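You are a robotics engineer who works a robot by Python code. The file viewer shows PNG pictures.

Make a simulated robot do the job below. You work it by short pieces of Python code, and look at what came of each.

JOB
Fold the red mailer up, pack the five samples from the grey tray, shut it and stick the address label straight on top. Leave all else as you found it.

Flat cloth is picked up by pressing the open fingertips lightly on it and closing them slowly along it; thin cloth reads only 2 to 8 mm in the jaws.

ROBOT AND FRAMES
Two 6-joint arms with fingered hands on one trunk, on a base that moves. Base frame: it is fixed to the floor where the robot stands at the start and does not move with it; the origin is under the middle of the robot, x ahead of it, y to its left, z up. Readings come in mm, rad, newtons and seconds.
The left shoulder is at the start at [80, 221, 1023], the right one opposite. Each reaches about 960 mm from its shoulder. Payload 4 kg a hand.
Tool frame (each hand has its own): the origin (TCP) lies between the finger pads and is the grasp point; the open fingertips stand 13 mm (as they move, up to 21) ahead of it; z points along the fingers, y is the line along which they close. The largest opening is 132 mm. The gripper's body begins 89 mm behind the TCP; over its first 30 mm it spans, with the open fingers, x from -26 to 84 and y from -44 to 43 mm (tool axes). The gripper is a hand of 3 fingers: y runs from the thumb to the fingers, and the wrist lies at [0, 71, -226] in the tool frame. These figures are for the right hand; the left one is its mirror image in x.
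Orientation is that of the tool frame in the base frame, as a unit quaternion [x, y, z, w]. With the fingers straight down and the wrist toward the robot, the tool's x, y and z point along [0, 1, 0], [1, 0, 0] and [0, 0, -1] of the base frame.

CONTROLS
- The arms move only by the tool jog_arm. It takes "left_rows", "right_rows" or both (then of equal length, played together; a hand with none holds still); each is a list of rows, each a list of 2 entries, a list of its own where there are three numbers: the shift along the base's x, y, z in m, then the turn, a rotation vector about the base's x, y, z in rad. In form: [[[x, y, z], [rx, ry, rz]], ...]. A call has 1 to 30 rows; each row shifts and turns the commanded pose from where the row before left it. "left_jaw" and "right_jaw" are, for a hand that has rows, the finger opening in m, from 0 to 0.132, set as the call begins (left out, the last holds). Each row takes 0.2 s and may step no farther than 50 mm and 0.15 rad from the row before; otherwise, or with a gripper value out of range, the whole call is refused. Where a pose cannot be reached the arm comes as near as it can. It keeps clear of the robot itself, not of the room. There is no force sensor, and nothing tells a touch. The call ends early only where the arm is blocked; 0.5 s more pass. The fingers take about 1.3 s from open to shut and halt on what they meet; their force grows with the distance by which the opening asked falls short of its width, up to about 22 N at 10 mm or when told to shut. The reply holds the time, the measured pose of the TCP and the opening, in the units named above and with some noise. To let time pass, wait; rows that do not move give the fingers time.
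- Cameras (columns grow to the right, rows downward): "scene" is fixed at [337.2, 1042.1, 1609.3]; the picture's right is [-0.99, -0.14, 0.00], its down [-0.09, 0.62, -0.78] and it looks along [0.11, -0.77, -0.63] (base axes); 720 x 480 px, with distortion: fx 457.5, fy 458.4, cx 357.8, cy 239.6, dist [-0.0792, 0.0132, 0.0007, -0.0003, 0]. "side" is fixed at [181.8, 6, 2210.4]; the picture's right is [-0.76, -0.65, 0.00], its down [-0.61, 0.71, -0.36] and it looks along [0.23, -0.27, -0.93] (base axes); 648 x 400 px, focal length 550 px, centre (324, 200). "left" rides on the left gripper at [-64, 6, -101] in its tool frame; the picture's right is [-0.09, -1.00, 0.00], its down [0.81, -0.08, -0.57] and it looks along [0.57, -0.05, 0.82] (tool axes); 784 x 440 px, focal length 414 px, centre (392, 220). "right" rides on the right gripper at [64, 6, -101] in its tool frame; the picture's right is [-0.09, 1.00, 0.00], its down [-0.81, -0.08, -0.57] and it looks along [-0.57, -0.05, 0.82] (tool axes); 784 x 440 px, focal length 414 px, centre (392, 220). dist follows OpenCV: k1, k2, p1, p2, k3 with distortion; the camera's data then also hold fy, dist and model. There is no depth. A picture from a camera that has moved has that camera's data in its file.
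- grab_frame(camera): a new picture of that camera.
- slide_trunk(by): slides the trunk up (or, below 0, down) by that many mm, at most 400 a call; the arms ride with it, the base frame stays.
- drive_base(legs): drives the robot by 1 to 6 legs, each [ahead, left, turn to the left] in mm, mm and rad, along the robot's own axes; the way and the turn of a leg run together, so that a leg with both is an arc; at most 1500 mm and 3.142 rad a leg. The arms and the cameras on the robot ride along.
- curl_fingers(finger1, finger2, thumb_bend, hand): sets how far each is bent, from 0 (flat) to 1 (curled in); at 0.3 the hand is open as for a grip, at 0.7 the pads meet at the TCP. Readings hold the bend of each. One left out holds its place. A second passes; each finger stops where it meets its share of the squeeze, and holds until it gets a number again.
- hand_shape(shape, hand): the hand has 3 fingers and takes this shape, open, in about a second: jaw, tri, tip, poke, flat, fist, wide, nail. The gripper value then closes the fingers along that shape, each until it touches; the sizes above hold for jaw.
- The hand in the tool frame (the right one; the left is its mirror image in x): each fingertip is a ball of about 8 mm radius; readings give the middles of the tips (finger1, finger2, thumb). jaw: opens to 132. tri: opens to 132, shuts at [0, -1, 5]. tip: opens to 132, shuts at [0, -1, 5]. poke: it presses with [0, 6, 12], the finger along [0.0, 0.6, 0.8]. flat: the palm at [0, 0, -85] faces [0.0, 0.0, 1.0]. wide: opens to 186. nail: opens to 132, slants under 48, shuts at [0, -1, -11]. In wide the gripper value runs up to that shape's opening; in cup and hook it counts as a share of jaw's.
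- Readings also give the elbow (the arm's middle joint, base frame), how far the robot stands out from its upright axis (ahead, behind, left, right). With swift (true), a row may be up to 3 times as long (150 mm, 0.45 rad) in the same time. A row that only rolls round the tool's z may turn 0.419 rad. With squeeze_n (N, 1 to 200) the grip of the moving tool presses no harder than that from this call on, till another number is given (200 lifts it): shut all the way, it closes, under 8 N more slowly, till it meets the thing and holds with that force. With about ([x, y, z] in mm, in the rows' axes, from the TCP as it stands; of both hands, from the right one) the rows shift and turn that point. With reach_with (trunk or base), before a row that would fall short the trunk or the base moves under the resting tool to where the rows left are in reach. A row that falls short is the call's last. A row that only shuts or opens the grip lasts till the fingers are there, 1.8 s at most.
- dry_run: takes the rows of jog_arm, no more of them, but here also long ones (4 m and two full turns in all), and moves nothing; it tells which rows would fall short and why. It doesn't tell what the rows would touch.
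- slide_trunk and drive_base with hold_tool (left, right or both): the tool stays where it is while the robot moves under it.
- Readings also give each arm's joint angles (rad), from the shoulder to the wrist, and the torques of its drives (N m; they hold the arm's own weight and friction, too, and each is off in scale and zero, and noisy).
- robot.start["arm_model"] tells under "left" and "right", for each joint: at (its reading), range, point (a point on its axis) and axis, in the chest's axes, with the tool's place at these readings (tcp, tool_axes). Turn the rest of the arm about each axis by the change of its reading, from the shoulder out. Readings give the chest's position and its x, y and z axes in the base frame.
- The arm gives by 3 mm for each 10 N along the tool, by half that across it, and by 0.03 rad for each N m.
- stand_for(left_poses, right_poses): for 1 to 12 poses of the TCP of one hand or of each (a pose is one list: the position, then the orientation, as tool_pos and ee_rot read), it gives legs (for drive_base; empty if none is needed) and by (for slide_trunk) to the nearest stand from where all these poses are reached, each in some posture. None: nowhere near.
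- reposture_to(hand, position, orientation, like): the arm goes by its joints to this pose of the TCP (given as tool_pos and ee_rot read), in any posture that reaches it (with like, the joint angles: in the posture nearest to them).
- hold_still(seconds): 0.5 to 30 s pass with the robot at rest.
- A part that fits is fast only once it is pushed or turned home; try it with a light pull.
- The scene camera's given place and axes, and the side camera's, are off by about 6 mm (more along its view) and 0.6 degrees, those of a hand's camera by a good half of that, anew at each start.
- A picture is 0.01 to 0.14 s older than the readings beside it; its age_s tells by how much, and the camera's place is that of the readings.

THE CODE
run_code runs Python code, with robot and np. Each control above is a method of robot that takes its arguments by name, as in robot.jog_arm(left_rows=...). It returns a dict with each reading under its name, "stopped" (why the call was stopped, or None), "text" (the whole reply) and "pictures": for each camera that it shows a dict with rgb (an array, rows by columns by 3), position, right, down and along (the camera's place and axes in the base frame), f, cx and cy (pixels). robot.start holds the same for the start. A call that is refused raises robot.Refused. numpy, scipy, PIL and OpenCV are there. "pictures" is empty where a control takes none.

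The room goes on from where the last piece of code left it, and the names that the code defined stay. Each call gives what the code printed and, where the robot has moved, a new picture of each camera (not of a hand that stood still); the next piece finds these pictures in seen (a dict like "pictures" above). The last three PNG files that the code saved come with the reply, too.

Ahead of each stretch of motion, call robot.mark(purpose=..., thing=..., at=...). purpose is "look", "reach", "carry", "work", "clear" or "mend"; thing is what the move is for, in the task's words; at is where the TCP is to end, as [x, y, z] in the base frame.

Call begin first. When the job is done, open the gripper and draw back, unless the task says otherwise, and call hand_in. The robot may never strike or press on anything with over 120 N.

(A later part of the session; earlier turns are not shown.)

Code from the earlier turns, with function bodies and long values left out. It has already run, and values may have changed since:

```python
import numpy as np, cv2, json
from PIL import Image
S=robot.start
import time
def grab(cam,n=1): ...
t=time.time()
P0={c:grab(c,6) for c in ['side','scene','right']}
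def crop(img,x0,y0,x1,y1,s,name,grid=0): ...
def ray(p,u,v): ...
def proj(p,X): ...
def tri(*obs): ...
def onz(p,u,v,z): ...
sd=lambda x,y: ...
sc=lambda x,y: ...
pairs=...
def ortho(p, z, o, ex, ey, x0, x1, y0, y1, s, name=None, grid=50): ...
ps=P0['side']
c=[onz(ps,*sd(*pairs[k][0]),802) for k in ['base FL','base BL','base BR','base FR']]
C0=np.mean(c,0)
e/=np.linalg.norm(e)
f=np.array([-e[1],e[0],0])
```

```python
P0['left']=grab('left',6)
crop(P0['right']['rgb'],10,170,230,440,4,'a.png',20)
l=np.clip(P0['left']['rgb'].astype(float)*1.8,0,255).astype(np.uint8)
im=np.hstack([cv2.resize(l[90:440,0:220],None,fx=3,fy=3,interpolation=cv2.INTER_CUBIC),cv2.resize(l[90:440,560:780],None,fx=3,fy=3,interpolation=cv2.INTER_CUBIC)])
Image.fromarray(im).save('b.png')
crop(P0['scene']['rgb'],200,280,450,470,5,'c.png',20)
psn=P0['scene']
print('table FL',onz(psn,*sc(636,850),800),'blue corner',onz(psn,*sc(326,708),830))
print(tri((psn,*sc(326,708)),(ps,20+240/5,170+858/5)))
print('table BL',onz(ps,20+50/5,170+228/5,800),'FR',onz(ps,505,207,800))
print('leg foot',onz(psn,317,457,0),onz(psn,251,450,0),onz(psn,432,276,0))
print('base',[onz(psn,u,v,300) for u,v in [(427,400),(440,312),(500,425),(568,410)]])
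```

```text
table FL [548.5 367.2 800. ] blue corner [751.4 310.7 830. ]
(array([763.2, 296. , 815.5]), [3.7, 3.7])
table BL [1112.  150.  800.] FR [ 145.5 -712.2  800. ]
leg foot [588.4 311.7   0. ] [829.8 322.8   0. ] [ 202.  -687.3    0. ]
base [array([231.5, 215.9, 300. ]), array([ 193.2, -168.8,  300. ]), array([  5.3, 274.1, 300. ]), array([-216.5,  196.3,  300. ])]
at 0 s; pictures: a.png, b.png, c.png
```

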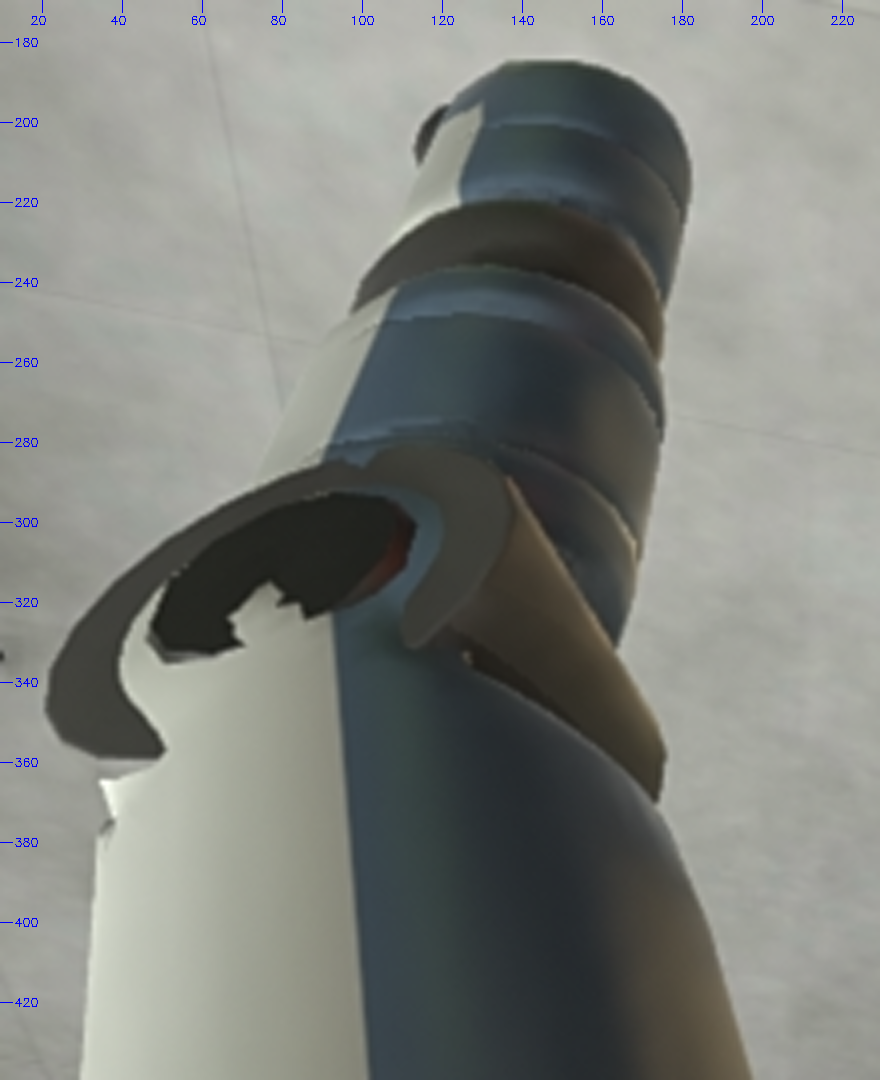

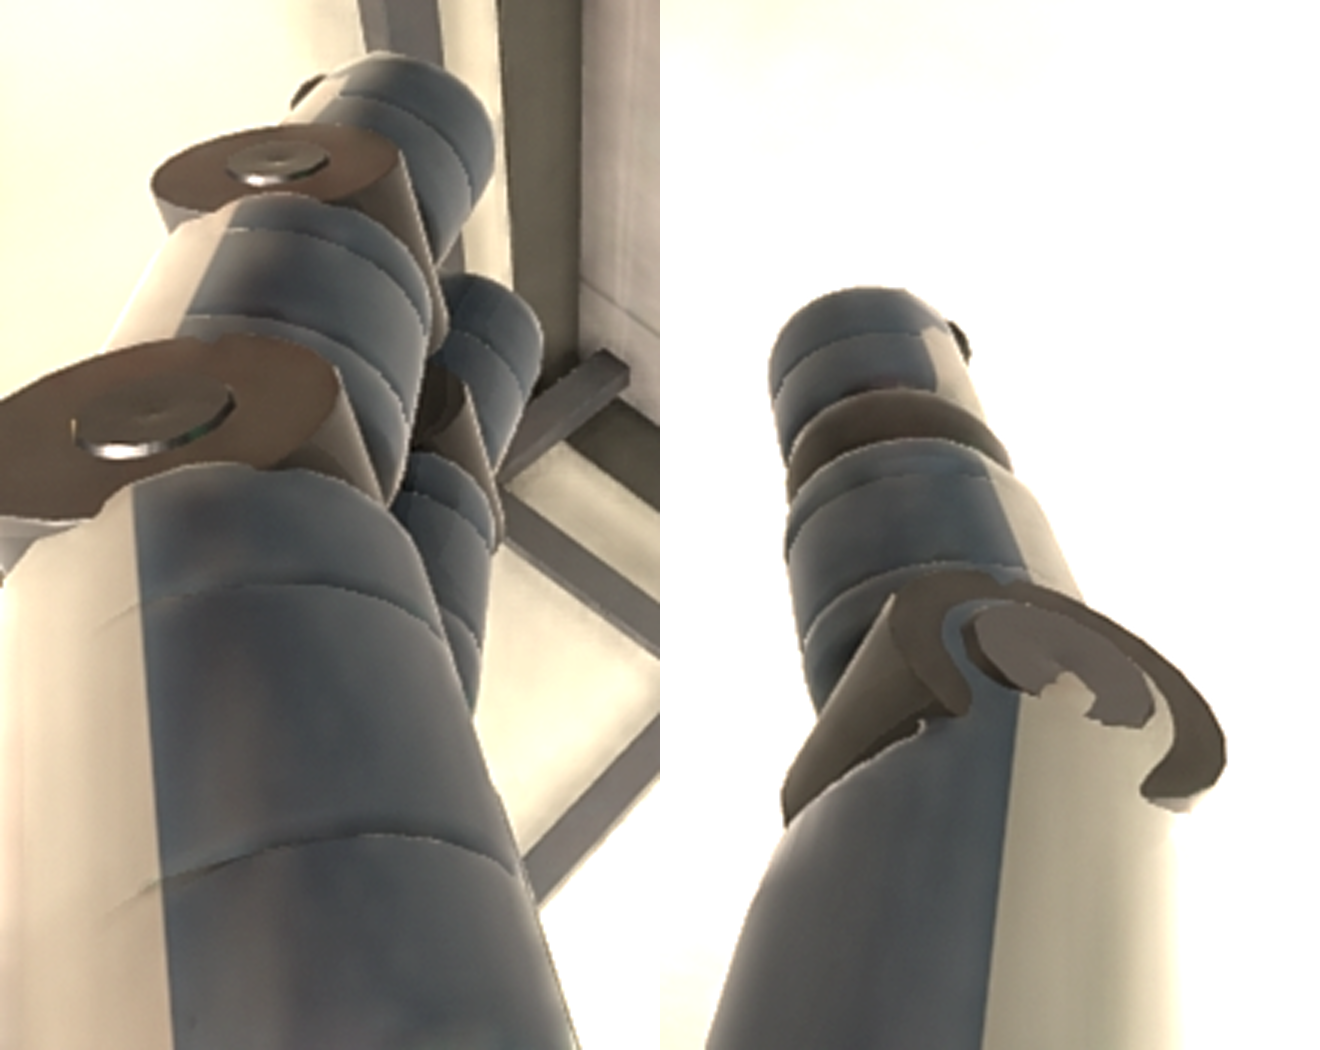

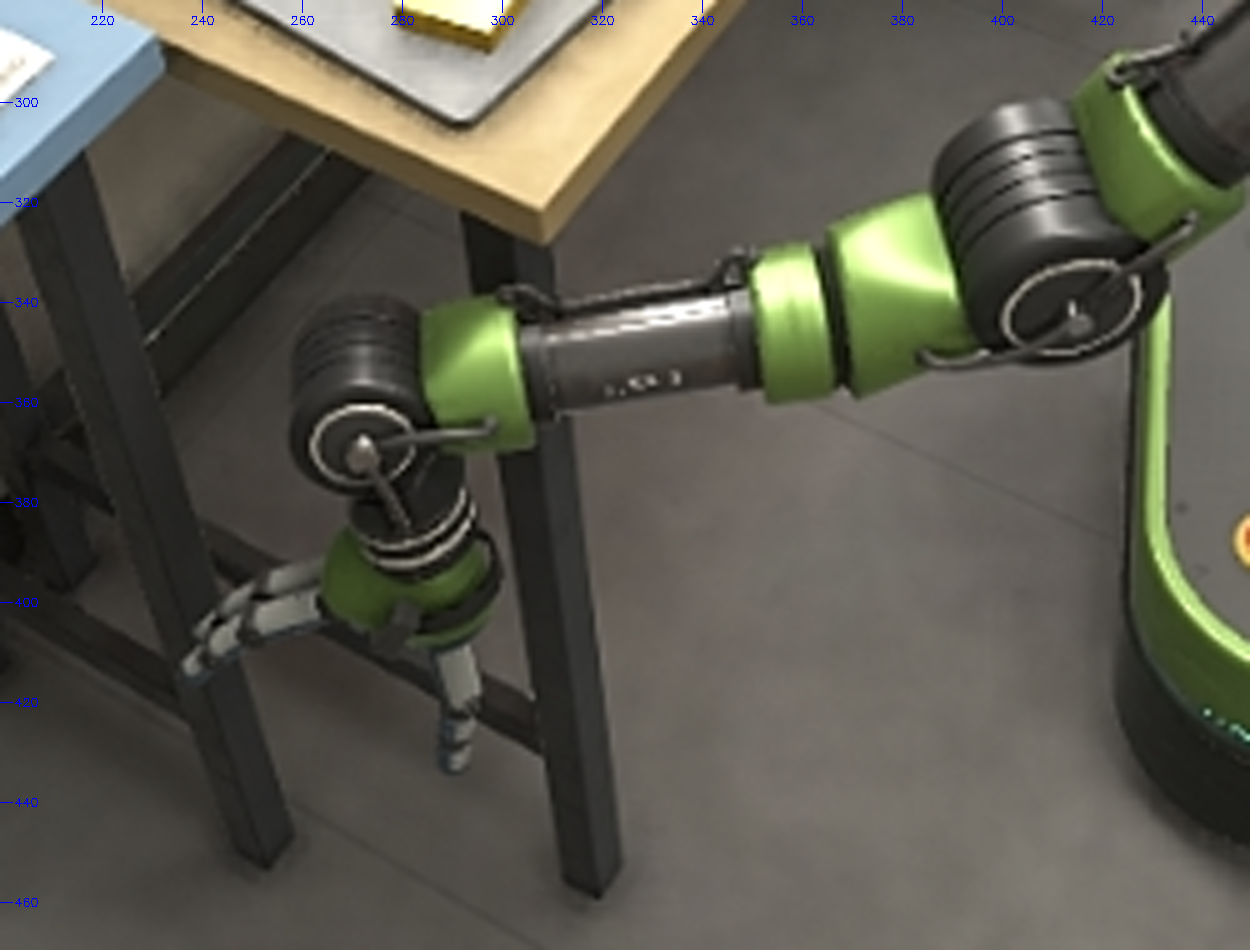

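```python
from scipy.spatial.transform import Rotation as Rot, Slerp
from scipy.optimize import least_squares
AM=S['arm_model']
def fk(h,q,chest=None,full=False):
    m=AM[h]; R=np.eye(3); t=np.zeros(3); pts=[]
    for i in range(7):
        p=np.array(m['point'][i]); a=np.array(m['axis'][i]); pts.append(R@p+t)
        if np.linalg.norm(a)<0.5: continue
        Ri=Rot.from_rotvec(a/np.linalg.norm(a)*(q[i]-m['at'][i])).as_matrix()
        t=t+R@(p-Ri@p); R=R@Ri
    T=R@np.array(m['tcp'])+t; A=R@np.array(m['tool_axes']).T
    pts=np.array(pts)
    if chest is not None:
        cp,cR=chest; T=cR@T+cp; A=cR@A; pts=pts@cR.T+cp
    return (T,A,pts) if full else (T,A)
def chest_of(r): return np.array(r['chest position']),np.array(r['chest axes']).T
IDX=[0,1,3,4,5,6]
def ik(h,T,A,q0,chest):
    rg=np.array(AM[h]['range'])[IDX]
    def res(x):
        q=np.zeros(7); q[IDX]=x; t,a=fk(h,q,chest)
        return np.r_[(t-T),200*Rot.from_matrix(a@A.T).as_rotvec()]
    x0=np.clip(np.array(q0)[IDX],rg[:,0]+1e-3,rg[:,1]-1e-3)
    s=least_squares(res,x0,bounds=(rg[:,0],rg[:,1]),xtol=1e-6,ftol=1e-6)
    q=np.zeros(7); q[IDX]=s.x; return q,np.linalg.norm(s.fun)
rng=np.random.default_rng(0)
def ik_all(h,T,A,chest,n=14):
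    rg=np.array(AM[h]['range']); out=[]
    for i in range(n):
        q,e=ik(h,T,A,rg[:,0]+(rg[:,1]-rg[:,0])*rng.uniform(.15,.85,7),chest)
        if e<2 and not any(np.abs(q-o).max()<0.05 for o in out): out.append(q)
    return out
for h in ['left','right']:
    T,A,pts=fk(h,S[h+'_joint angles'],chest_of(S),True); print(h,T,S[h+'_tool_pos']); print(pts); print('in tool',(pts[4:]-T)@A)
import inspect
print([a for a in dir(robot) if not a.startswith('_')])
```

```text
left [686.2 442.8 464.9] [687.9, 443.3, 462.6]
[[  78.9  220.6 1126.6]
 [  78.9  220.6 1022.9]
 [ 143.6  241.4  933.3]
 [ 323.2  299.1  746.9]
 [ 425.8  332.   704.3]
 [ 647.   403.1  694.6]
 [ 631.2  413.7  627.3]]
in tool [[ -59.8 -119.3 -345.8]
 [  -0.    70.6 -225.6]
 [   0.    25.6 -172. ]]
right [ 230.9 -340.3 1084.1] [235.7, -340.0, 1082.5]
[[  78.9 -221.1 1126.5]
 [  78.9 -221.1 1022.9]
 [ 176.3 -273.  1001.2]
 [ 410.2 -397.3  987.9]
 [ 395.9 -389.8 1102.6]
 [ 302.1 -339.9 1309.5]
 [ 257.  -340.  1256. ]]
in tool [[ -49.6  164.9  -18.9]
 [  -0.    70.7 -225.6]
 [  -0.    25.7 -172. ]]
['Refused', 'start']
at 0 s; pictures: none, as the robot has not moved
```

```python
def show(r,hs=('left','right')):
    print('t',r['clock'],'stopped',r['stopped'],'base',r['robot x, y, heading'],'chest',r['chest position'])
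    for h in hs:
        print(h,r[h+'_tool_pos'],r[h+'_ee_rot'],'w',r[h+'_gripper_width'],r[h+'_shape'],r[h+'_bend'],'tips',r[h+'_fingertips'])
        print('   q',r[h+'_joint angles'],'tau',r[h+'_joint torques'])
robot.mark(purpose='reach',thing='red mailer (front wall)',at=[440,-170,810])
r=robot.hand_shape(shape='nail',hand='right'); show(r); print(r['text'])
```

```text
t 0.9 stopped None base [-2.7, -1.1, 0.0] chest [2.1, -0.4, 1022.8]
left [687.6, 443.1, 462.7] [0.686, 0.685, 0.223, 0.104] w 132.2 jaw [0.3, 0.3, 0.3] tips [[-12.1, 74.2, 5.3], [11.5, 74.3, 4.5], [0.6, -74.9, 4.3]]
   q [0.309, 0.646, 0.0, 0.883, -0.216, -1.702, -0.262] tau [-0.06, 19.14, -0.31, 8.07, -0.15, -0.07, 0.04]
right [235.8, -340.3, 1082.0] [0.707, 0.707, -0.002, -0.001] w 131.8 nail [0.3, 0.3, 0.3] tips [[12.3, 74.2, 5.2], [-11.9, 73.7, 4.0], [-0.6, -75.6, 4.2]]
   q [0.489, 1.375, 0.0, 2.239, 0.342, 2.005, -0.237] tau [-0.27, 15.49, -0.94, -2.36, -0.07, -0.77, -0.4]
clock: 0.9
left_tool_pos: [687.6, 443.1, 462.7]
left_ee_rot: [0.686, 0.685, 0.223, 0.104]
left_gripper_width: 132.2
left_shape: jaw
left_bend: [0.3, 0.3, 0.3]
left_fingertips: [[-12.1, 74.2, 5.3], [11.5, 74.3, 4.5], [0.6, -74.9, 4.3]]
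left_joint angles: [0.309, 0.646, 0.0, 0.883, -0.216, -1.702, -0.262]
left_joint torques: [-0.06, 19.14, -0.31, 8.07, -0.15, -0.07, 0.04]
left_elbow: [325.0, 296.8, 749.0]
right_tool_pos: [235.8, -340.3, 1082.0]
right_ee_rot: [0.707, 0.707, -0.002, -0.001]
right_gripper_width: 131.8
right_shape: nail
right_bend: [0.3, 0.3, 0.3]
right_fingertips: [[12.3, 74.2, 5.2], [-11.9, 73.7, 4.0], [-0.6, -75.6, 4.2]]
right_joint angles: [0.489, 1.375, 0.0, 2.239, 0.342, 2.005, -0.237]
right_joint torques: [-0.27, 15.49, -0.94, -2.36, -0.07, -0.77, -0.4]
right_elbow: [411.5, -397.4, 987.8]
trunk travel left (down, up): [-275.0, 565.0]
robot x, y, heading: [-2.7, -1.1, 0.0]
stands out: [769.0, 290.0, 464.0, 471.0]
chest position: [2.1, -0.4, 1022.8]
chest axes: [[1.0, 0.0, -0.0031], [0.0, 1.0, 0.0002], [0.0031, -0.0002, 1.0]]
at 1 s; pictures: scene, side
```

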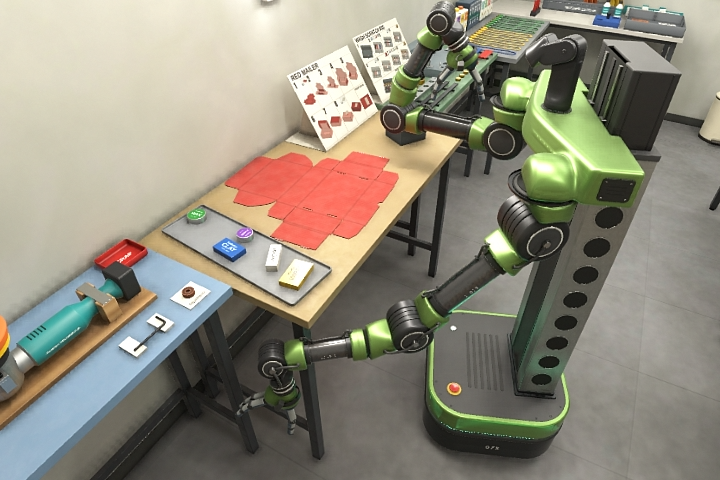

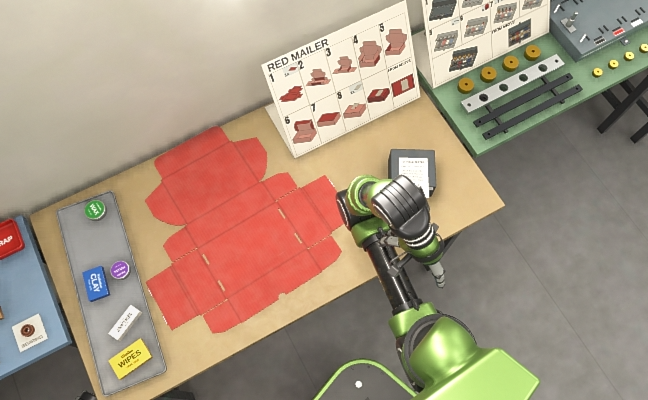

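```python
class Fr:
    def __init__(s,o,ang):
        s.o=np.array(o,float); s.ang=ang
        s.R=np.array([[np.sin(ang),np.cos(ang),0],[-np.cos(ang),np.sin(ang),0],[0,0,1.]])
    def W(s,p): return np.array(p,float)@s.R.T+s.o
    def L(s,p): return (np.array(p,float)-s.o)@s.R
B=Fr([587,-176,800],np.radians(-16.2))
def unit(a): a=np.array(a,float); return a/np.linalg.norm(a)
def ori(z,y):
    z=unit(z); y=np.array(y,float); y=unit(y-z*(y@z)); return np.c_[np.cross(y,z),y,z]
def rx(d): return Rot.from_euler('x',d,degrees=True).as_matrix()
def ry(d): return Rot.from_euler('y',d,degrees=True).as_matrix()
def rz(d): return Rot.from_euler('z',d,degrees=True).as_matrix()
def chest_at(D,H,du=0): 
    p=B.W([du,-D,0]); p[2]=1023+H; return p,rz(np.degrees(B.ang))
tests={'L hold':('left',[-50,0,13],ori([.3,.2,-1],[-1,0,0])),
'R front thumbback':('right',[50,-145,5],ori([0,.15,-1],[0,1,0])),
'R front fingersback':('right',[50,-145,5],ori([0,.15,-1],[0,-1,0])),
'R dust nail':('right',[165,240,5],ori([-.15,0,-1],[1,0,0])),
'R lid push':('right',[120,0,130],ori([-1,0.2,-.5],[0,1,-.3])),
'R side nail':('right',[265,0,5],ori([-.15,0,-1],[1,0,0])),
'R side nail thumb':('right',[265,0,5],ori([-.15,0,-1],[-1,0,0])),
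'R side in':('right',[110,0,30],ori([0,0,-1],[1,0,0])),
'R side top':('right',[60,0,150],ori([-.3,0,-1],[1,0,0]))}
for D,H in [(560,400),(500,400),(500,300)]:
    print(D,H)
    for k,(h,p,A) in tests.items():
        ch=chest_at(D,H); sol=ik_all(h,B.W(p),B.R@A,ch,8)
        print('  ',k,[ (np.round(np.degrees(q[IDX])).astype(int).tolist(), B.L(fk(h,q,ch,True)[2][3]).round().tolist()) for q in sol])
```

```text
560 400
   L hold [([-5, 11, 76, 57, -78, 81], [-212.0, -377.0, 262.0]), ([-5, 11, 76, -123, 78, -99], [-212.0, -377.0, 262.0])]
   R front thumbback []
   R front fingersback [([-36, -14, 105, 147, 54, 47], [252.0, -525.0, 250.0]), ([-36, -14, 105, -33, -54, -133], [252.0, -525.0, 250.0])]
   R dust nail []
   R lid push []
   R side nail [([17, 21, 64, -134, 99, -105], [270.0, -322.0, 286.0]), ([17, 21, 64, 46, -99, 75], [270.0, -322.0, 286.0])]
   R side nail thumb [([1, 16, 74, 149, 90, 89], [223.0, -342.0, 274.0]), ([1, 16, 74, -31, -90, -91], [223.0, -342.0, 274.0])]
   R side in [([-5, 16, 77, 40, -89, 96], [209.0, -342.0, 274.0]), ([-5, 16, 77, -140, 89, -84], [209.0, -342.0, 274.0])]
   R side top [([-3, 17, 91, 57, -97, 107], [212.0, -336.0, 276.0]), ([-3, 17, 91, -123, 97, -73], [212.0, -336.0, 276.0])]
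500 400
   L hold [([-6, 1, 88, 57, -78, 83], [-216.0, -378.0, 249.0]), ([-6, 1, 88, -123, 78, -97], [-216.0, -378.0, 249.0])]
   R front thumbback []
   R front fingersback [([-45, -21, 110, -39, -57, -124], [289.0, -492.0, 259.0])]
   R dust nail []
   R lid push []
   R side nail [([19, 11, 78, 47, -104, 76], [256.0, -322.0, 262.0]), ([19, 11, 78, -133, 104, -104], [256.0, -322.0, 262.0])]
   R side nail thumb [([1, 6, 87, -31, -93, -93], [222.0, -344.0, 255.0]), ([1, 6, 87, 149, 93, 87], [222.0, -344.0, 255.0])]
   R side in [([-5, 6, 90, 40, -91, 98], [213.0, -343.0, 255.0]), ([-5, 6, 90, -140, 91, -82], [213.0, -343.0, 255.0])]
   R side top [([-4, 8, 103, 57, -98, 110], [215.0, -332.0, 258.0]), ([-4, 8, 103, -123, 98, -70], [215.0, -332.0, 258.0])]
500 300
   L hold [([-6, 1, 104, -125, 88, -83], [-216.0, -376.0, 149.0])]
   R front thumbback []
   R front fingersback [([-44, -20, 127, 146, 71, 45], [288.0, -490.0, 159.0]), ([-44, -20, 127, -34, -71, -135], [288.0, -490.0, 159.0])]
   R dust nail []
   R lid push []
   R side nail [([19, 11, 95, -129, 115, -91], [256.0, -321.0, 162.0]), ([19, 11, 95, 51, -115, 89], [256.0, -321.0, 162.0])]
   R side nail thumb [([1, 8, 102, -33, -106, -102], [222.0, -334.0, 157.0]), ([1, 8, 102, 147, 106, 78], [222.0, -334.0, 157.0])]
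   R side in [([-5, 9, 104, 41, -104, 109], [212.0, -329.0, 159.0]), ([-5, 9, 104, -139, 104, -71], [212.0, -329.0, 159.0])]
   R side top [([-4, 14, 113, 61, -107, 124], [212.0, -295.0, 169.0]), ([-4, 14, 113, -119, 107, -56], [212.0, -295.0, 169.0])]
at 1 s; pictures: none, as the robot has not moved
```

```python
np.set_printoptions(precision=2,suppress=True,linewidth=170)
last=r; CMD={}
def meas(r,h): return np.array(r[h+'_tool_pos'],float),Rot.from_quat(r[h+'_ee_rot']).as_matrix()
def sync(h=None):
    for k in ([h] if h else ['left','right']): CMD[k]=meas(last,k)
sync()
def rows_from(h,poses):
    p,A=CMD[h]; rows=[]
    for P_,A_ in poses:
        rows.append([((P_-p)/1000).tolist(),Rot.from_matrix(A_@A.T).as_rotvec().tolist()]); p,A=P_,A_
    return rows
def resample(poses,step=40,rstep=0.13,n=None,ease=False):
    # poses: dense list incl. start -> even rows
    d=[0]
    for (p0,A0),(p1,A1) in zip(poses[:-1],poses[1:]):
        d.append(d[-1]+max(np.linalg.norm(p1-p0)/step,np.linalg.norm(Rot.from_matrix(A1@A0.T).as_rotvec())/rstep,1e-6))
    d=np.array(d); n=n or max(1,int(np.ceil(d[-1]-1e-3)))
    s=np.linspace(0,d[-1],n+1)[1:]; s[-1]=d[-1]
    Ps=np.array([p for p,_ in poses]); sl=Slerp(d,Rot.from_matrix(np.array([A for _,A in poses])))
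    return [(np.array([np.interp(t,d,Ps[:,i]) for i in range(3)]),sl(t).as_matrix()) for t in s]
from scipy.interpolate import PchipInterpolator, CubicSpline
q0=np.array(last['left_joint angles']); ch=chest_of(last)
qs=np.array([q0,[0.50,0.50,0,1.10,-0.05,-1.62,0.1],[0.52,0.22,0,1.60,0.4,-1.5,0.7],[0.40,0.05,0,1.95,0.8,-1.45,1.35]])
sp=PchipInterpolator([0,1,2,3],qs)
dense=[fk('left',sp(t),ch) for t in np.linspace(0,3,61)]
off=CMD['left'][0]-dense[0][0]
dense=[CMD['left']]+[(p+off,A) for p,A in dense[1:]]
LP=resample(dense,42,0.14); print(len(LP))
tFL=np.array([550,368]); tFR=np.array([146,-712]); tBL=np.array([1112,150])
def dtable(p):
    a=unit(tFR-tFL); b=unit(tBL-tFL); d=p[:2]-tFL; x=d@a; y=d@b
    return np.hypot(min(x,0),min(y,0))
for t in np.linspace(0,3,10):
    T,A,pts=fk('left',sp(t),ch,True)
    tips=[T+A@[0,80,5],T+A@[0,-80,5],T+A@[-84,0,-101]]
    print(round(t,1),T,'wrist',pts[5],'d fore',min(dtable(pts[3]*(1-s)+pts[5]*s) for s in np.linspace(0,1,20)).round(),'d tips',[dtable(x).round() for x in tips],'z',A[:,2],'y',A[:,1])
print(robot.dry_run(left_rows=rows_from('left',LP))['text'])
```

```text
16
0.0 [685.63 441.31 464.29] wrist [646.85 401.83 694.12] d fore 6.0 d tips [np.float64(140.0), np.float64(96.0), np.float64(8.0)] z [ 0.45  0.16 -0.88] y [ 0.89 -0.04  0.45]
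0.3 [663.31 495.19 461.12] wrist [620.06 447.29 688.54] d fore 47.0 d tips [np.float64(193.0), np.float64(128.0), np.float64(50.0)] z [ 0.46  0.25 -0.85] y [0.86 0.11 0.5 ]
0.7 [644.21 532.13 461.59] wrist [591.16 477.91 685.49] d fore 80.0 d tips [np.float64(231.0), np.float64(148.0), np.float64(80.0)] z [ 0.48  0.33 -0.82] y [0.78 0.27 0.57]
1.0 [632.79 546.08 464.8 ] wrist [566.92 487.13 684.06] d fore 97.0 d tips [np.float64(248.0), np.float64(151.0), np.float64(93.0)] z [ 0.5   0.39 -0.77] y [0.66 0.41 0.63]
1.3 [627.94 538.48 475.3 ] wrist [541.21 479.45 687.15] d fore 102.0 d tips [np.float64(245.0), np.float64(135.0), np.float64(92.0)] z [ 0.53  0.44 -0.73] y [0.47 0.56 0.68]
1.7 [620.97 517.99 497.11] wrist [508.21 464.91 697.99] d fore 106.0 d tips [np.float64(228.0), np.float64(109.0), np.float64(83.0)] z [ 0.57  0.46 -0.68] y [0.23 0.71 0.67]
2.0 [610.42 491.51 521.69] wrist [477.88 448.97 712.76] d fore 109.0 d tips [np.float64(203.0), np.float64(78.0), np.float64(72.0)] z [ 0.59  0.45 -0.67] y [0.   0.83 0.56]
2.3 [602.34 454.66 542.65] wrist [457.23 428.68 727.47] d fore 111.0 d tips [np.float64(167.0), np.float64(39.0), np.float64(54.0)] z [ 0.59  0.4  -0.7 ] y [-0.15  0.91  0.39]
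2.7 [596.57 400.55 563.21] wrist [442.71 400.45 742.69] d fore 112.0 d tips [np.float64(114.0), np.float64(0.0), np.float64(25.0)] z [ 0.61  0.3  -0.74] y [-0.25  0.95  0.18]
3.0 [588.15 336.08 583.66] wrist [432.15 369.89 758.03] d fore 111.0 d tips [np.float64(49.0), np.float64(0.0), np.float64(0.0)] z [ 0.6   0.15 -0.78] y [-0.28  0.96 -0.03]
every row is in reach
left fingertips at the last pose, as now bent (base frame): [[581.0, 412.0, 583.0], [563.0, 406.0, 569.0], [614.0, 266.0, 582.0]]
at 1 s; pictures: scene, side
```

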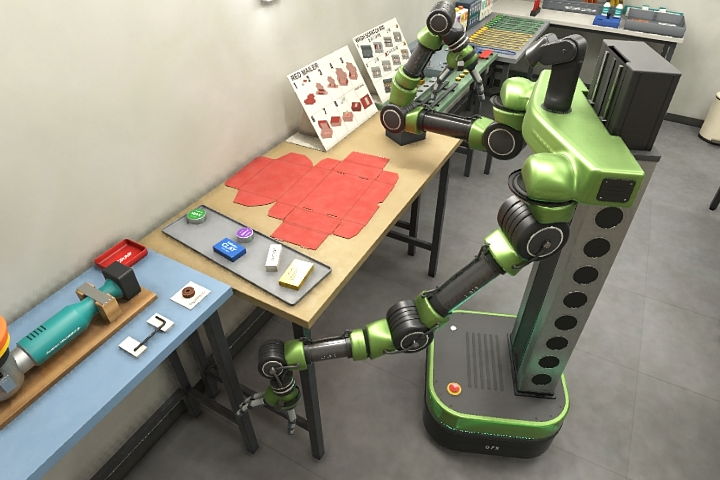

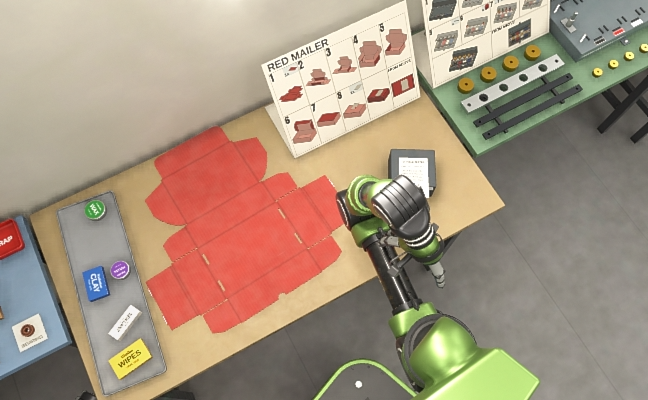

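```python
qs=np.array([q0,[0.52,0.52,0,1.10,-0.05,-1.62,0.1],[0.66,0.30,0,1.65,0.4,-1.55,0.7],[0.72,0.15,0,2.0,0.8,-1.5,1.3]])
sp=PchipInterpolator([0,1,2,3],qs)
dense=[fk('left',sp(t),ch) for t in np.linspace(0,3,61)]
dense=[CMD['left']]+[(p+off,A) for p,A in dense[1:]]
LP=resample(dense,42,0.14); print(len(LP))
for t in np.linspace(0,3,7):
    T,A,pts=fk('left',sp(t),ch,True)
    tips=[T+A@[0,50,5],T+A@[0,-50,5],T+A@[-84,0,-101]]
    print(round(t,1),T,'wrist',pts[5],'d fore',min(dtable(pts[3]*(1-s)+pts[5]*s) for s in np.linspace(0,1,20)).round(),'d tips',[float(dtable(x).round()) for x in tips])
def jog(L=None,R=None,lj=None,rj=None,**kw):
    global last
    n=max(len(L or []),len(R or [])); a={}
    if L is None and lj is not None: L=[CMD['left']]*max(n,1)
    if R is None and rj is not None: R=[CMD['right']]*max(n,1)
    n=max(len(L or []),len(R or []))
    if L is not None: L=list(L)+[L[-1]]*(n-len(L)); a['left_rows']=rows_from('left',L)
    if R is not None: R=list(R)+[R[-1]]*(n-len(R)); a['right_rows']=rows_from('right',R)
    if lj is not None: a['left_jaw']=lj/1000
    if rj is not None: a['right_jaw']=rj/1000
    last=robot.jog_arm(**a,**kw)
    if L is not None: CMD['left']=L[-1]
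    if R is not None: CMD['right']=R[-1]
    if last['stopped']: print('STOPPED',last['stopped'])
    for h,x in (('left',L),('right',R)):
        if x is not None:
            p,A=meas(last,h); print(h,'n',n,'at',B.L(p).round(1),'err',((p-CMD[h][0])@B.R).round(1),'rot err',(Rot.from_matrix(A@CMD[h][1].T).as_rotvec()@B.R).round(3).tolist(),'w',last[h+'_gripper_width'])
    extra=[l for l in last['text'].split('\n') if not any(l.startswith(k) for k in ('clock','left_','right_','trunk travel','robot x','stands out','chest '))]
    if extra: print(extra)
    return last
d=robot.dry_run(left_rows=rows_from('left',LP))['text']; print(d)
if d.startswith('every row'):
    robot.mark(purpose='reach',thing='red mailer (hold its base)',at=LP[-1][0].tolist())
    r=jog(L=LP,lj=50,rj=30); show(r)
```

```text
16
0.0 [685.63 441.31 464.29] wrist [646.85 401.83 694.12] d fore 6.0 d tips [131.0, 104.0, 8.0]
0.5 [659.38 511.66 463.52] wrist [609.61 460.25 688.83] d fore 60.0 d tips [198.0, 152.0, 64.0]
1.0 [635.75 562.57 477.75] wrist [567.28 500.15 695.24] d fore 107.0 d tips [246.0, 185.0, 109.0]
1.5 [617.03 589.27 525.01] wrist [514.32 518.76 725.92] d fore 145.0 d tips [269.0, 200.0, 142.0]
2.0 [595.36 582.75 588.  ] wrist [457.25 514.16 767.19] d fore 173.0 d tips [261.0, 186.0, 148.0]
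2.5 [572.66 556.44 627.24] wrist [413.79 501.45 793.43] d fore 192.0 d tips [235.0, 155.0, 143.0]
3.0 [554.83 513.04 656.44] wrist [380.14 484.73 813.17] d fore 207.0 d tips [191.0, 110.0, 135.0]
every row is in reach
left fingertips at the last pose, as now bent (base frame): [[529.0, 583.0, 663.0], [514.0, 575.0, 645.0], [599.0, 452.0, 651.0]]
left n 16 at [-654.2 -221.4 -145.4] err [ 0.8  0.3 -0.3] rot err [-0.002, 0.0, 0.001] w 50.4
right n 16 at [ 255.5 -292.2  283.5] err [-0.3 -0.8  1.5] rot err [0.0, 0.0, 0.0] w 30.6
["left joints allow a turn about the tool's z of: [0.873, -1.396]", "right joints allow a turn about the tool's z of: [1.396, -0.349]"]
t 5.6 stopped None base [-2.7, -1.1, 0.0] chest [1.8, 0.6, 1023.0]
left [556.9, 514.0, 654.6] [-0.243, 0.886, 0.119, 0.377] w 50.4 jaw [0.55, 0.55, 0.55] tips [[-12.4, 33.3, 4.6], [11.9, 33.0, 4.7], [-0.3, -34.3, 4.2]]
   q [0.724, 0.154, 0.0, 1.997, 0.801, -1.503, 1.299] tau [-0.36, 10.43, -0.69, 8.2, 0.44, 0.48, -0.08]
right [235.1, -339.8, 1083.5] [0.707, 0.707, -0.002, -0.001] w 30.6 nail [0.66, 0.66, 0.48] tips [[12.3, 23.6, -10.4], [-12.4, 22.8, -10.9], [0.2, -23.7, -12.0]]
   q [0.489, 1.377, 0.0, 2.238, 0.342, 2.004, -0.237] tau [0.38, 15.4, -1.26, -2.88, 0.09, -0.76, -0.42]
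at 6 s; pictures: scene, right, left, side
```

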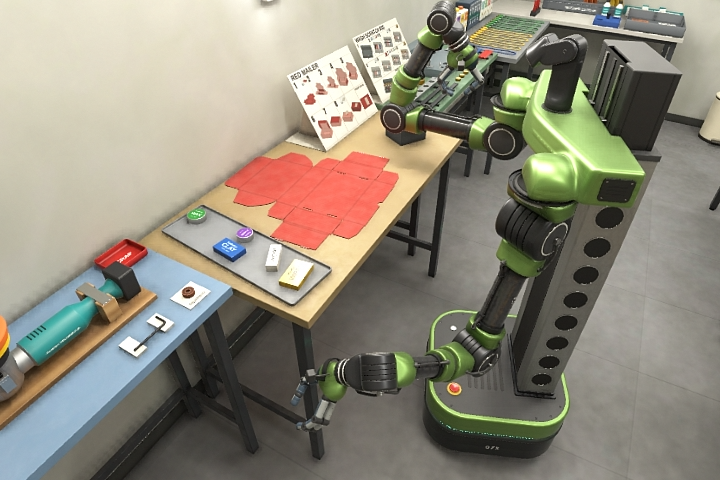

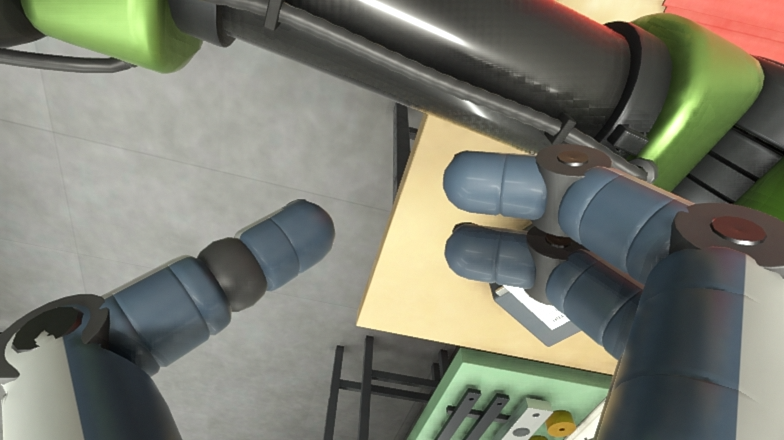

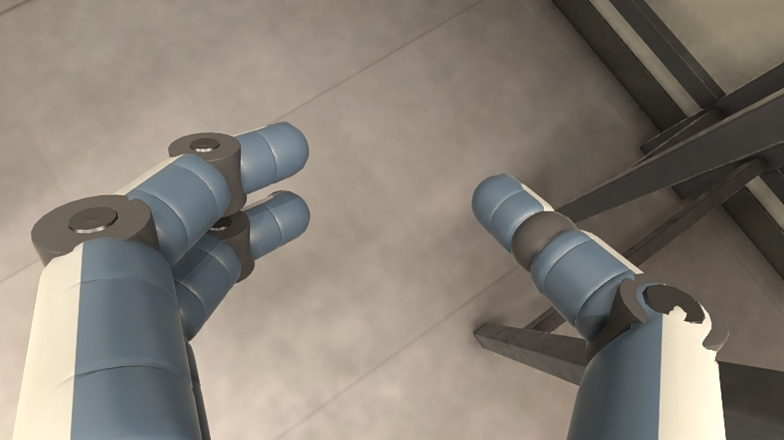

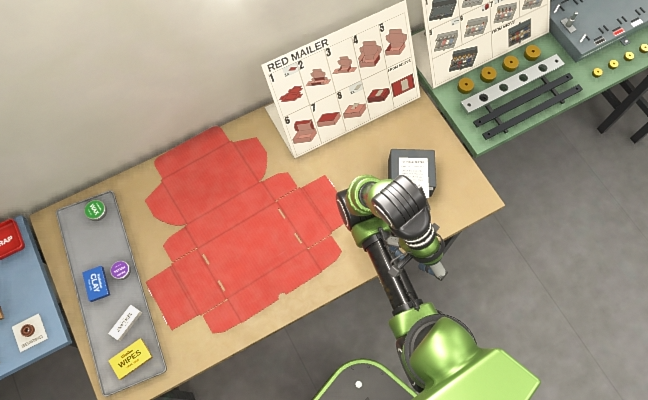

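```python
pr=grab('right',4); pl=grab('left',4)
def cam_tool(p,r,h):
    T,A=meas(r,h); q=dict(p); q['position']=(np.array(p['position'])-T)@A
    for k in ['right','down','along']: q[k]=np.array(p[k])@A
    return q
cr=cam_tool(pr,last,'right'); cl=cam_tool(pl,last,'left')
print(cr['position'],cr['right'],cr['down'],cr['along']); print(cl['position'],cl['right'],cl['down'],cl['along'])
def onx(p,u,v,x):
    o,d=ray(p,u,v); return o+d*(x-o[0])/d[0]
print('R DIP',onx(cr,572,159,21.5),'PIP',onx(cr,735,229,22.5),'thumb DIP',onx(cr,233,274,0),'thumb PIP',onx(cr,50,330,10))
print('L DIP',onx(cl,204,145,-21.5),'PIP',onx(cl,92,218,-22.5),'thumb DIP',onx(cl,543,242,0),'thumb PIP',onx(cl,672,302,-10))
print('open R DIP',onx(cr,688,143,21.5),'PIP',onx(cr,735,229,22.5))
print(proj(cr,last['right_fingertips']),proj(cl,last['left_fingertips']))
crop(pr['rgb'],160,110,660,380,3,'a.png',20)
crop(pl['rgb'],140,90,640,360,3,'b.png',20)
```

```text
[  65.86    4.07 -101.51] [-0.09  1.   -0.  ] [-0.81 -0.08 -0.58] [-0.57 -0.05  0.82]
[-65.29   5.48 -99.31] [-0.09 -1.    0.  ] [ 0.81 -0.08 -0.58] [ 0.57 -0.05  0.82]
R DIP [ 21.5   39.26 -20.24] PIP [ 22.5   54.14 -49.14] thumb DIP [  0.   -41.51 -25.42] thumb PIP [ 10.   -66.13 -49.34]
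L DIP [-21.5   44.28 -12.95] PIP [-22.5   50.61 -44.11] thumb DIP [  0.   -41.38 -11.19] thumb PIP [-10.   -55.3  -41.44]
open R DIP [ 21.5   65.33 -17.3 ] PIP [ 22.5   54.14 -49.14]
[[488.93 179.3 ]
 [482.83 255.93]
 [312.37 235.2 ]] [[274.11 151.46]
 [280.85 222.93]
 [504.95 207.67]]
at 6 s; pictures: a.png, b.png
```

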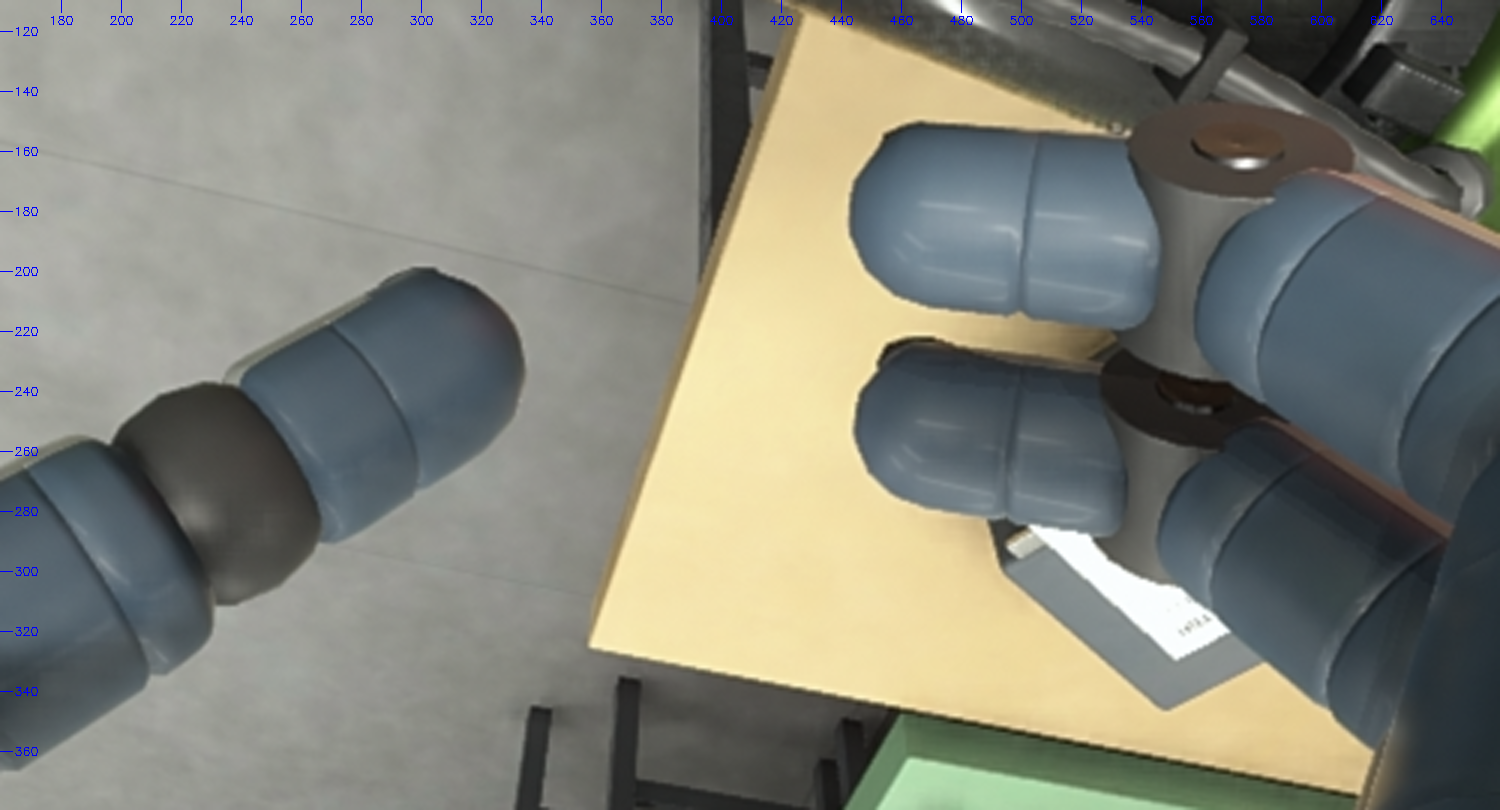

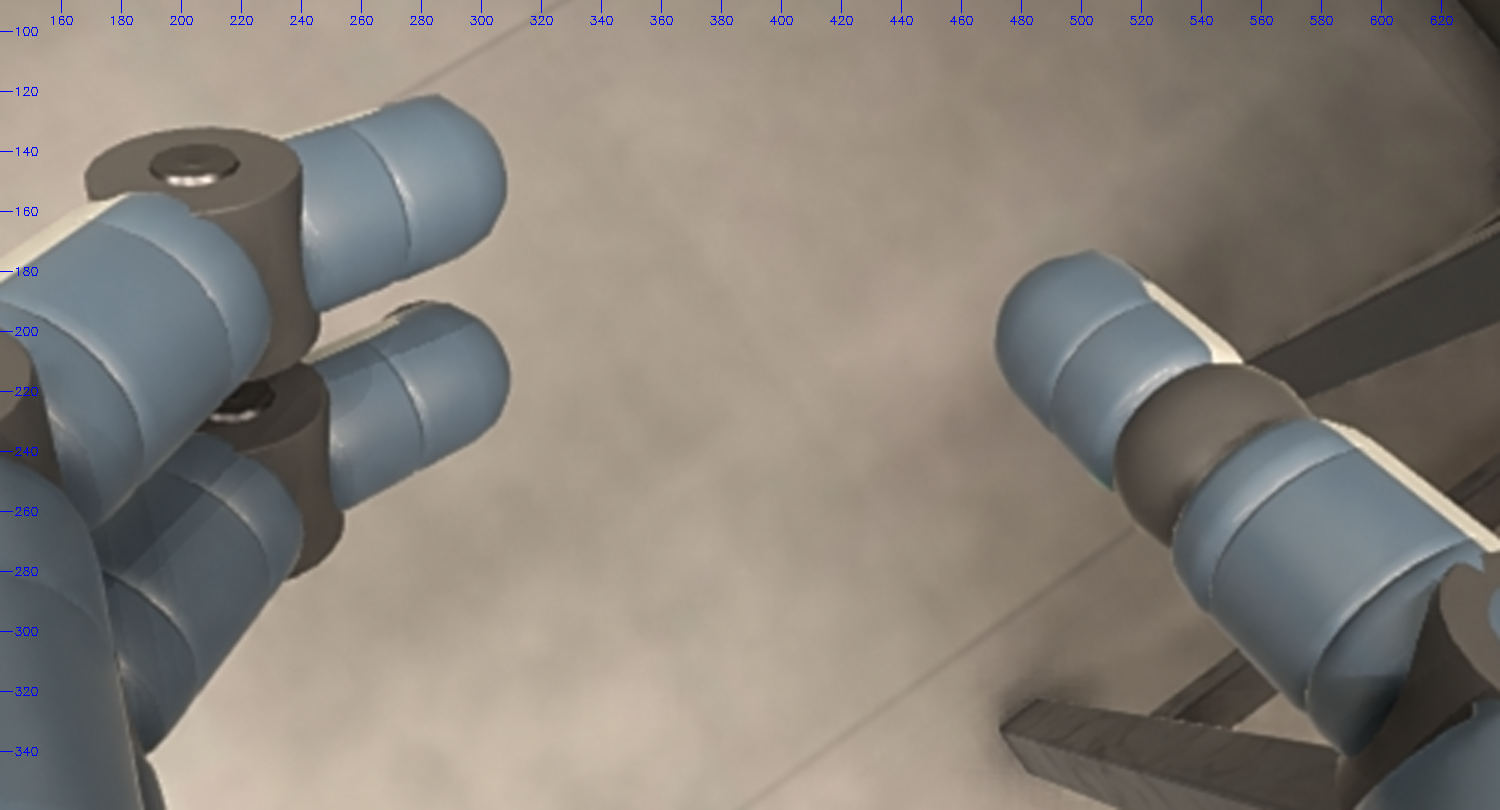

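```python
robot.mark(purpose='reach',thing='red mailer',at=B.W([-300,-100,220]).tolist())
last=robot.slide_trunk(by=370); print(last['stopped'],last['left_tool_pos'])
if not last['stopped']:
    last=robot.drive_base(legs=[[134,-22,-0.283]])
show(last); sync()
```

```text
None [556.7, 514.6, 1024.3]
t 13.0 stopped None base [127.5, -39.5, -0.284] chest [132.2, -40.1, 1392.7]
left [807.1, 297.4, 1025.9] [-0.115, 0.911, 0.065, 0.39] w 50.4 jaw [0.55, 0.55, 0.55] tips [[-12.4, 33.3, 4.6], [11.9, 33.0, 4.7], [-0.3, -34.3, 4.2]]
   q [0.724, 0.152, 0.0, 1.998, 0.801, -1.503, 1.297] tau [-0.52, 11.24, -0.64, 8.1, 0.41, 0.63, -0.07]
right [258.0, -432.5, 1452.9] [0.8, 0.6, -0.002, -0.002] w 30.7 nail [0.66, 0.66, 0.48] tips [[12.3, 23.6, -10.4], [-12.4, 22.8, -10.9], [0.2, -23.7, -12.0]]
   q [0.49, 1.375, 0.0, 2.241, 0.342, 2.004, -0.237] tau [-0.8, 14.35, -0.7, -2.38, -0.03, -0.76, -0.3]
at 13 s; pictures: scene, right, left, side
```

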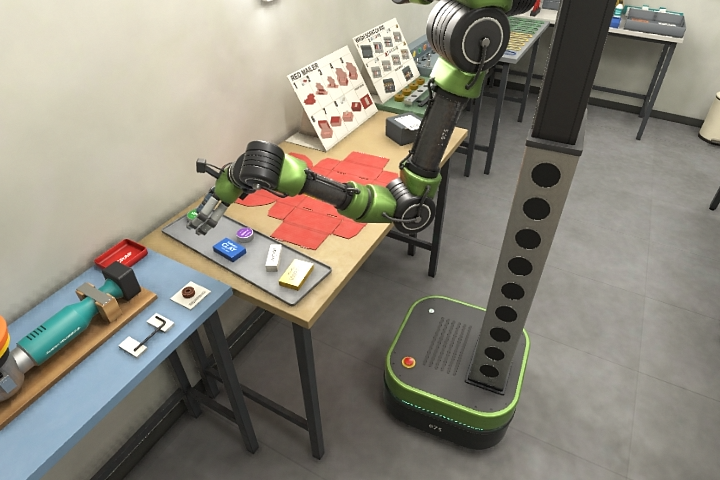

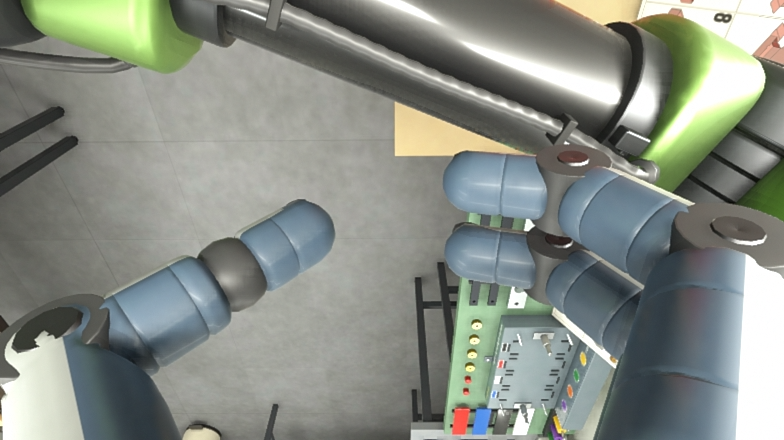

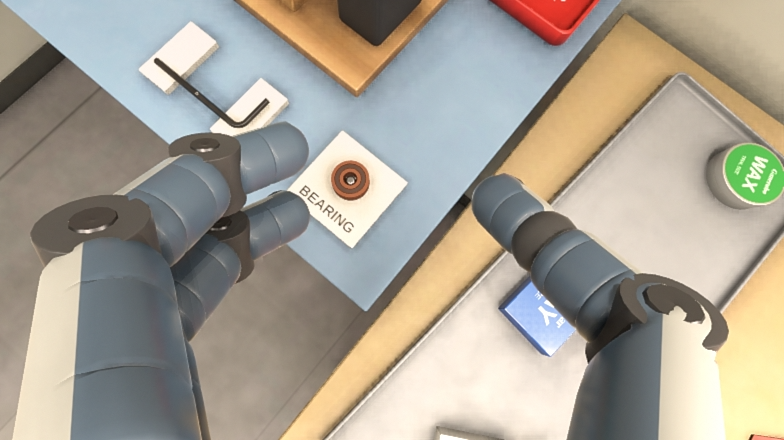

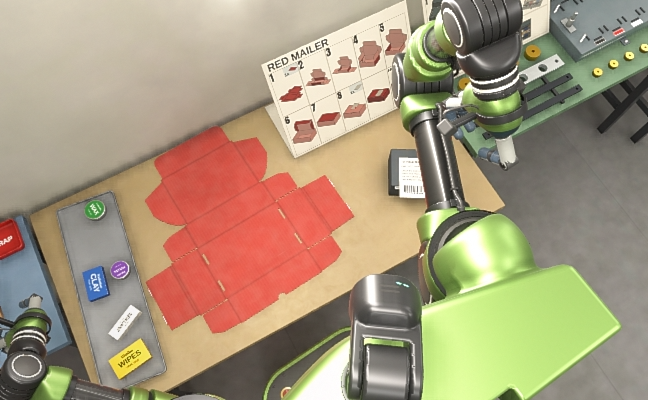

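```python
VIEWS=[]
def keep(tag,cams,n=3):
    d={}
    for c in cams:
        p=grab(c,n); p['tag']=tag; p['cam']=c; d[c]=p; VIEWS.append(p)
    return d
V1=keep('stand',['side','scene','left'],4)
print('card TL',B.L(tri((ps,262,64),(psn,286.5,75.3))[0]),'TR',B.L(tri((ps,405.5,-0.5),(psn,347,45))[0]))
crop(V1['scene']['rgb'],370,95,440,155,12,'a.png',10)
crop(V1['side']['rgb'],375,135,450,210,11,'b.png',10)
chn=chest_of(last)
A_nailR=ori([-0.8*np.sin(np.radians(16)),0.6*np.sin(np.radians(16)),-np.cos(np.radians(16))],[0.8,-0.6,0])
for p in ([165,190,5],[170,60,200]):
    sol=ik_all('right',B.W(p),B.R@A_nailR,chn,10); print([np.degrees(q).round() for q in sol])
qg=[q for q in sol if q[5]<0][0]; qa=np.array(last['right_joint angles'])
for t in np.linspace(0,1,11):
    T,A,pts=fk('right',qa+(qg-qa)*t,chn,True); print(round(t,1),B.L(T).round(),'wrist',B.L(pts[5]).round(),'elbow',B.L(pts[3]).round())
```

```text
card TL [250.1  310.82 260.2 ] TR [663.84 274.05 262.02]
[array([   6.,   21.,    0.,   65., -127.,   63.,  -74.]), array([  6.,  21.,   0.,  65.,  53., -63., 106.])]
[array([  8.,   7.,   0., 119.,  47., -91., 135.]), array([   8.,    7.,    0.,  119., -133.,   91.,  -45.])]
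0.0 [ 337. -247.  654.] wrist [ 336. -176.  879.] elbow [394. -67. 558.]
0.1 [ 354. -306.  682.] wrist [ 346. -136.  847.] elbow [379. -68. 511.]
0.2 [ 383. -326.  748.] wrist [ 351. -100.  809.] elbow [363. -74. 466.]
0.3 [ 419. -287.  826.] wrist [352. -68. 766.] elbow [344. -87. 423.]
0.4 [ 449. -184.  879.] wrist [349. -41. 720.] elbow [ 325. -105.  382.]
0.5 [457. -39. 875.] wrist [343. -19. 669.] elbow [ 306. -128.  345.]
0.6 [434. 108. 799.] wrist [333.  -4. 616.] elbow [ 288. -157.  312.]
0.7 [378. 212. 659.] wrist [320.   4. 562.] elbow [ 270. -191.  283.]
0.8 [302. 240. 486.] wrist [306.   5. 506.] elbow [ 255. -228.  259.]
0.9 [226. 184. 321.] wrist [290.  -3. 451.] elbow [ 241. -269.  239.]
1.0 [170.  60. 200.] wrist [274. -18. 397.] elbow [ 230. -313.  226.]
at 13 s; pictures: a.png, b.png
```

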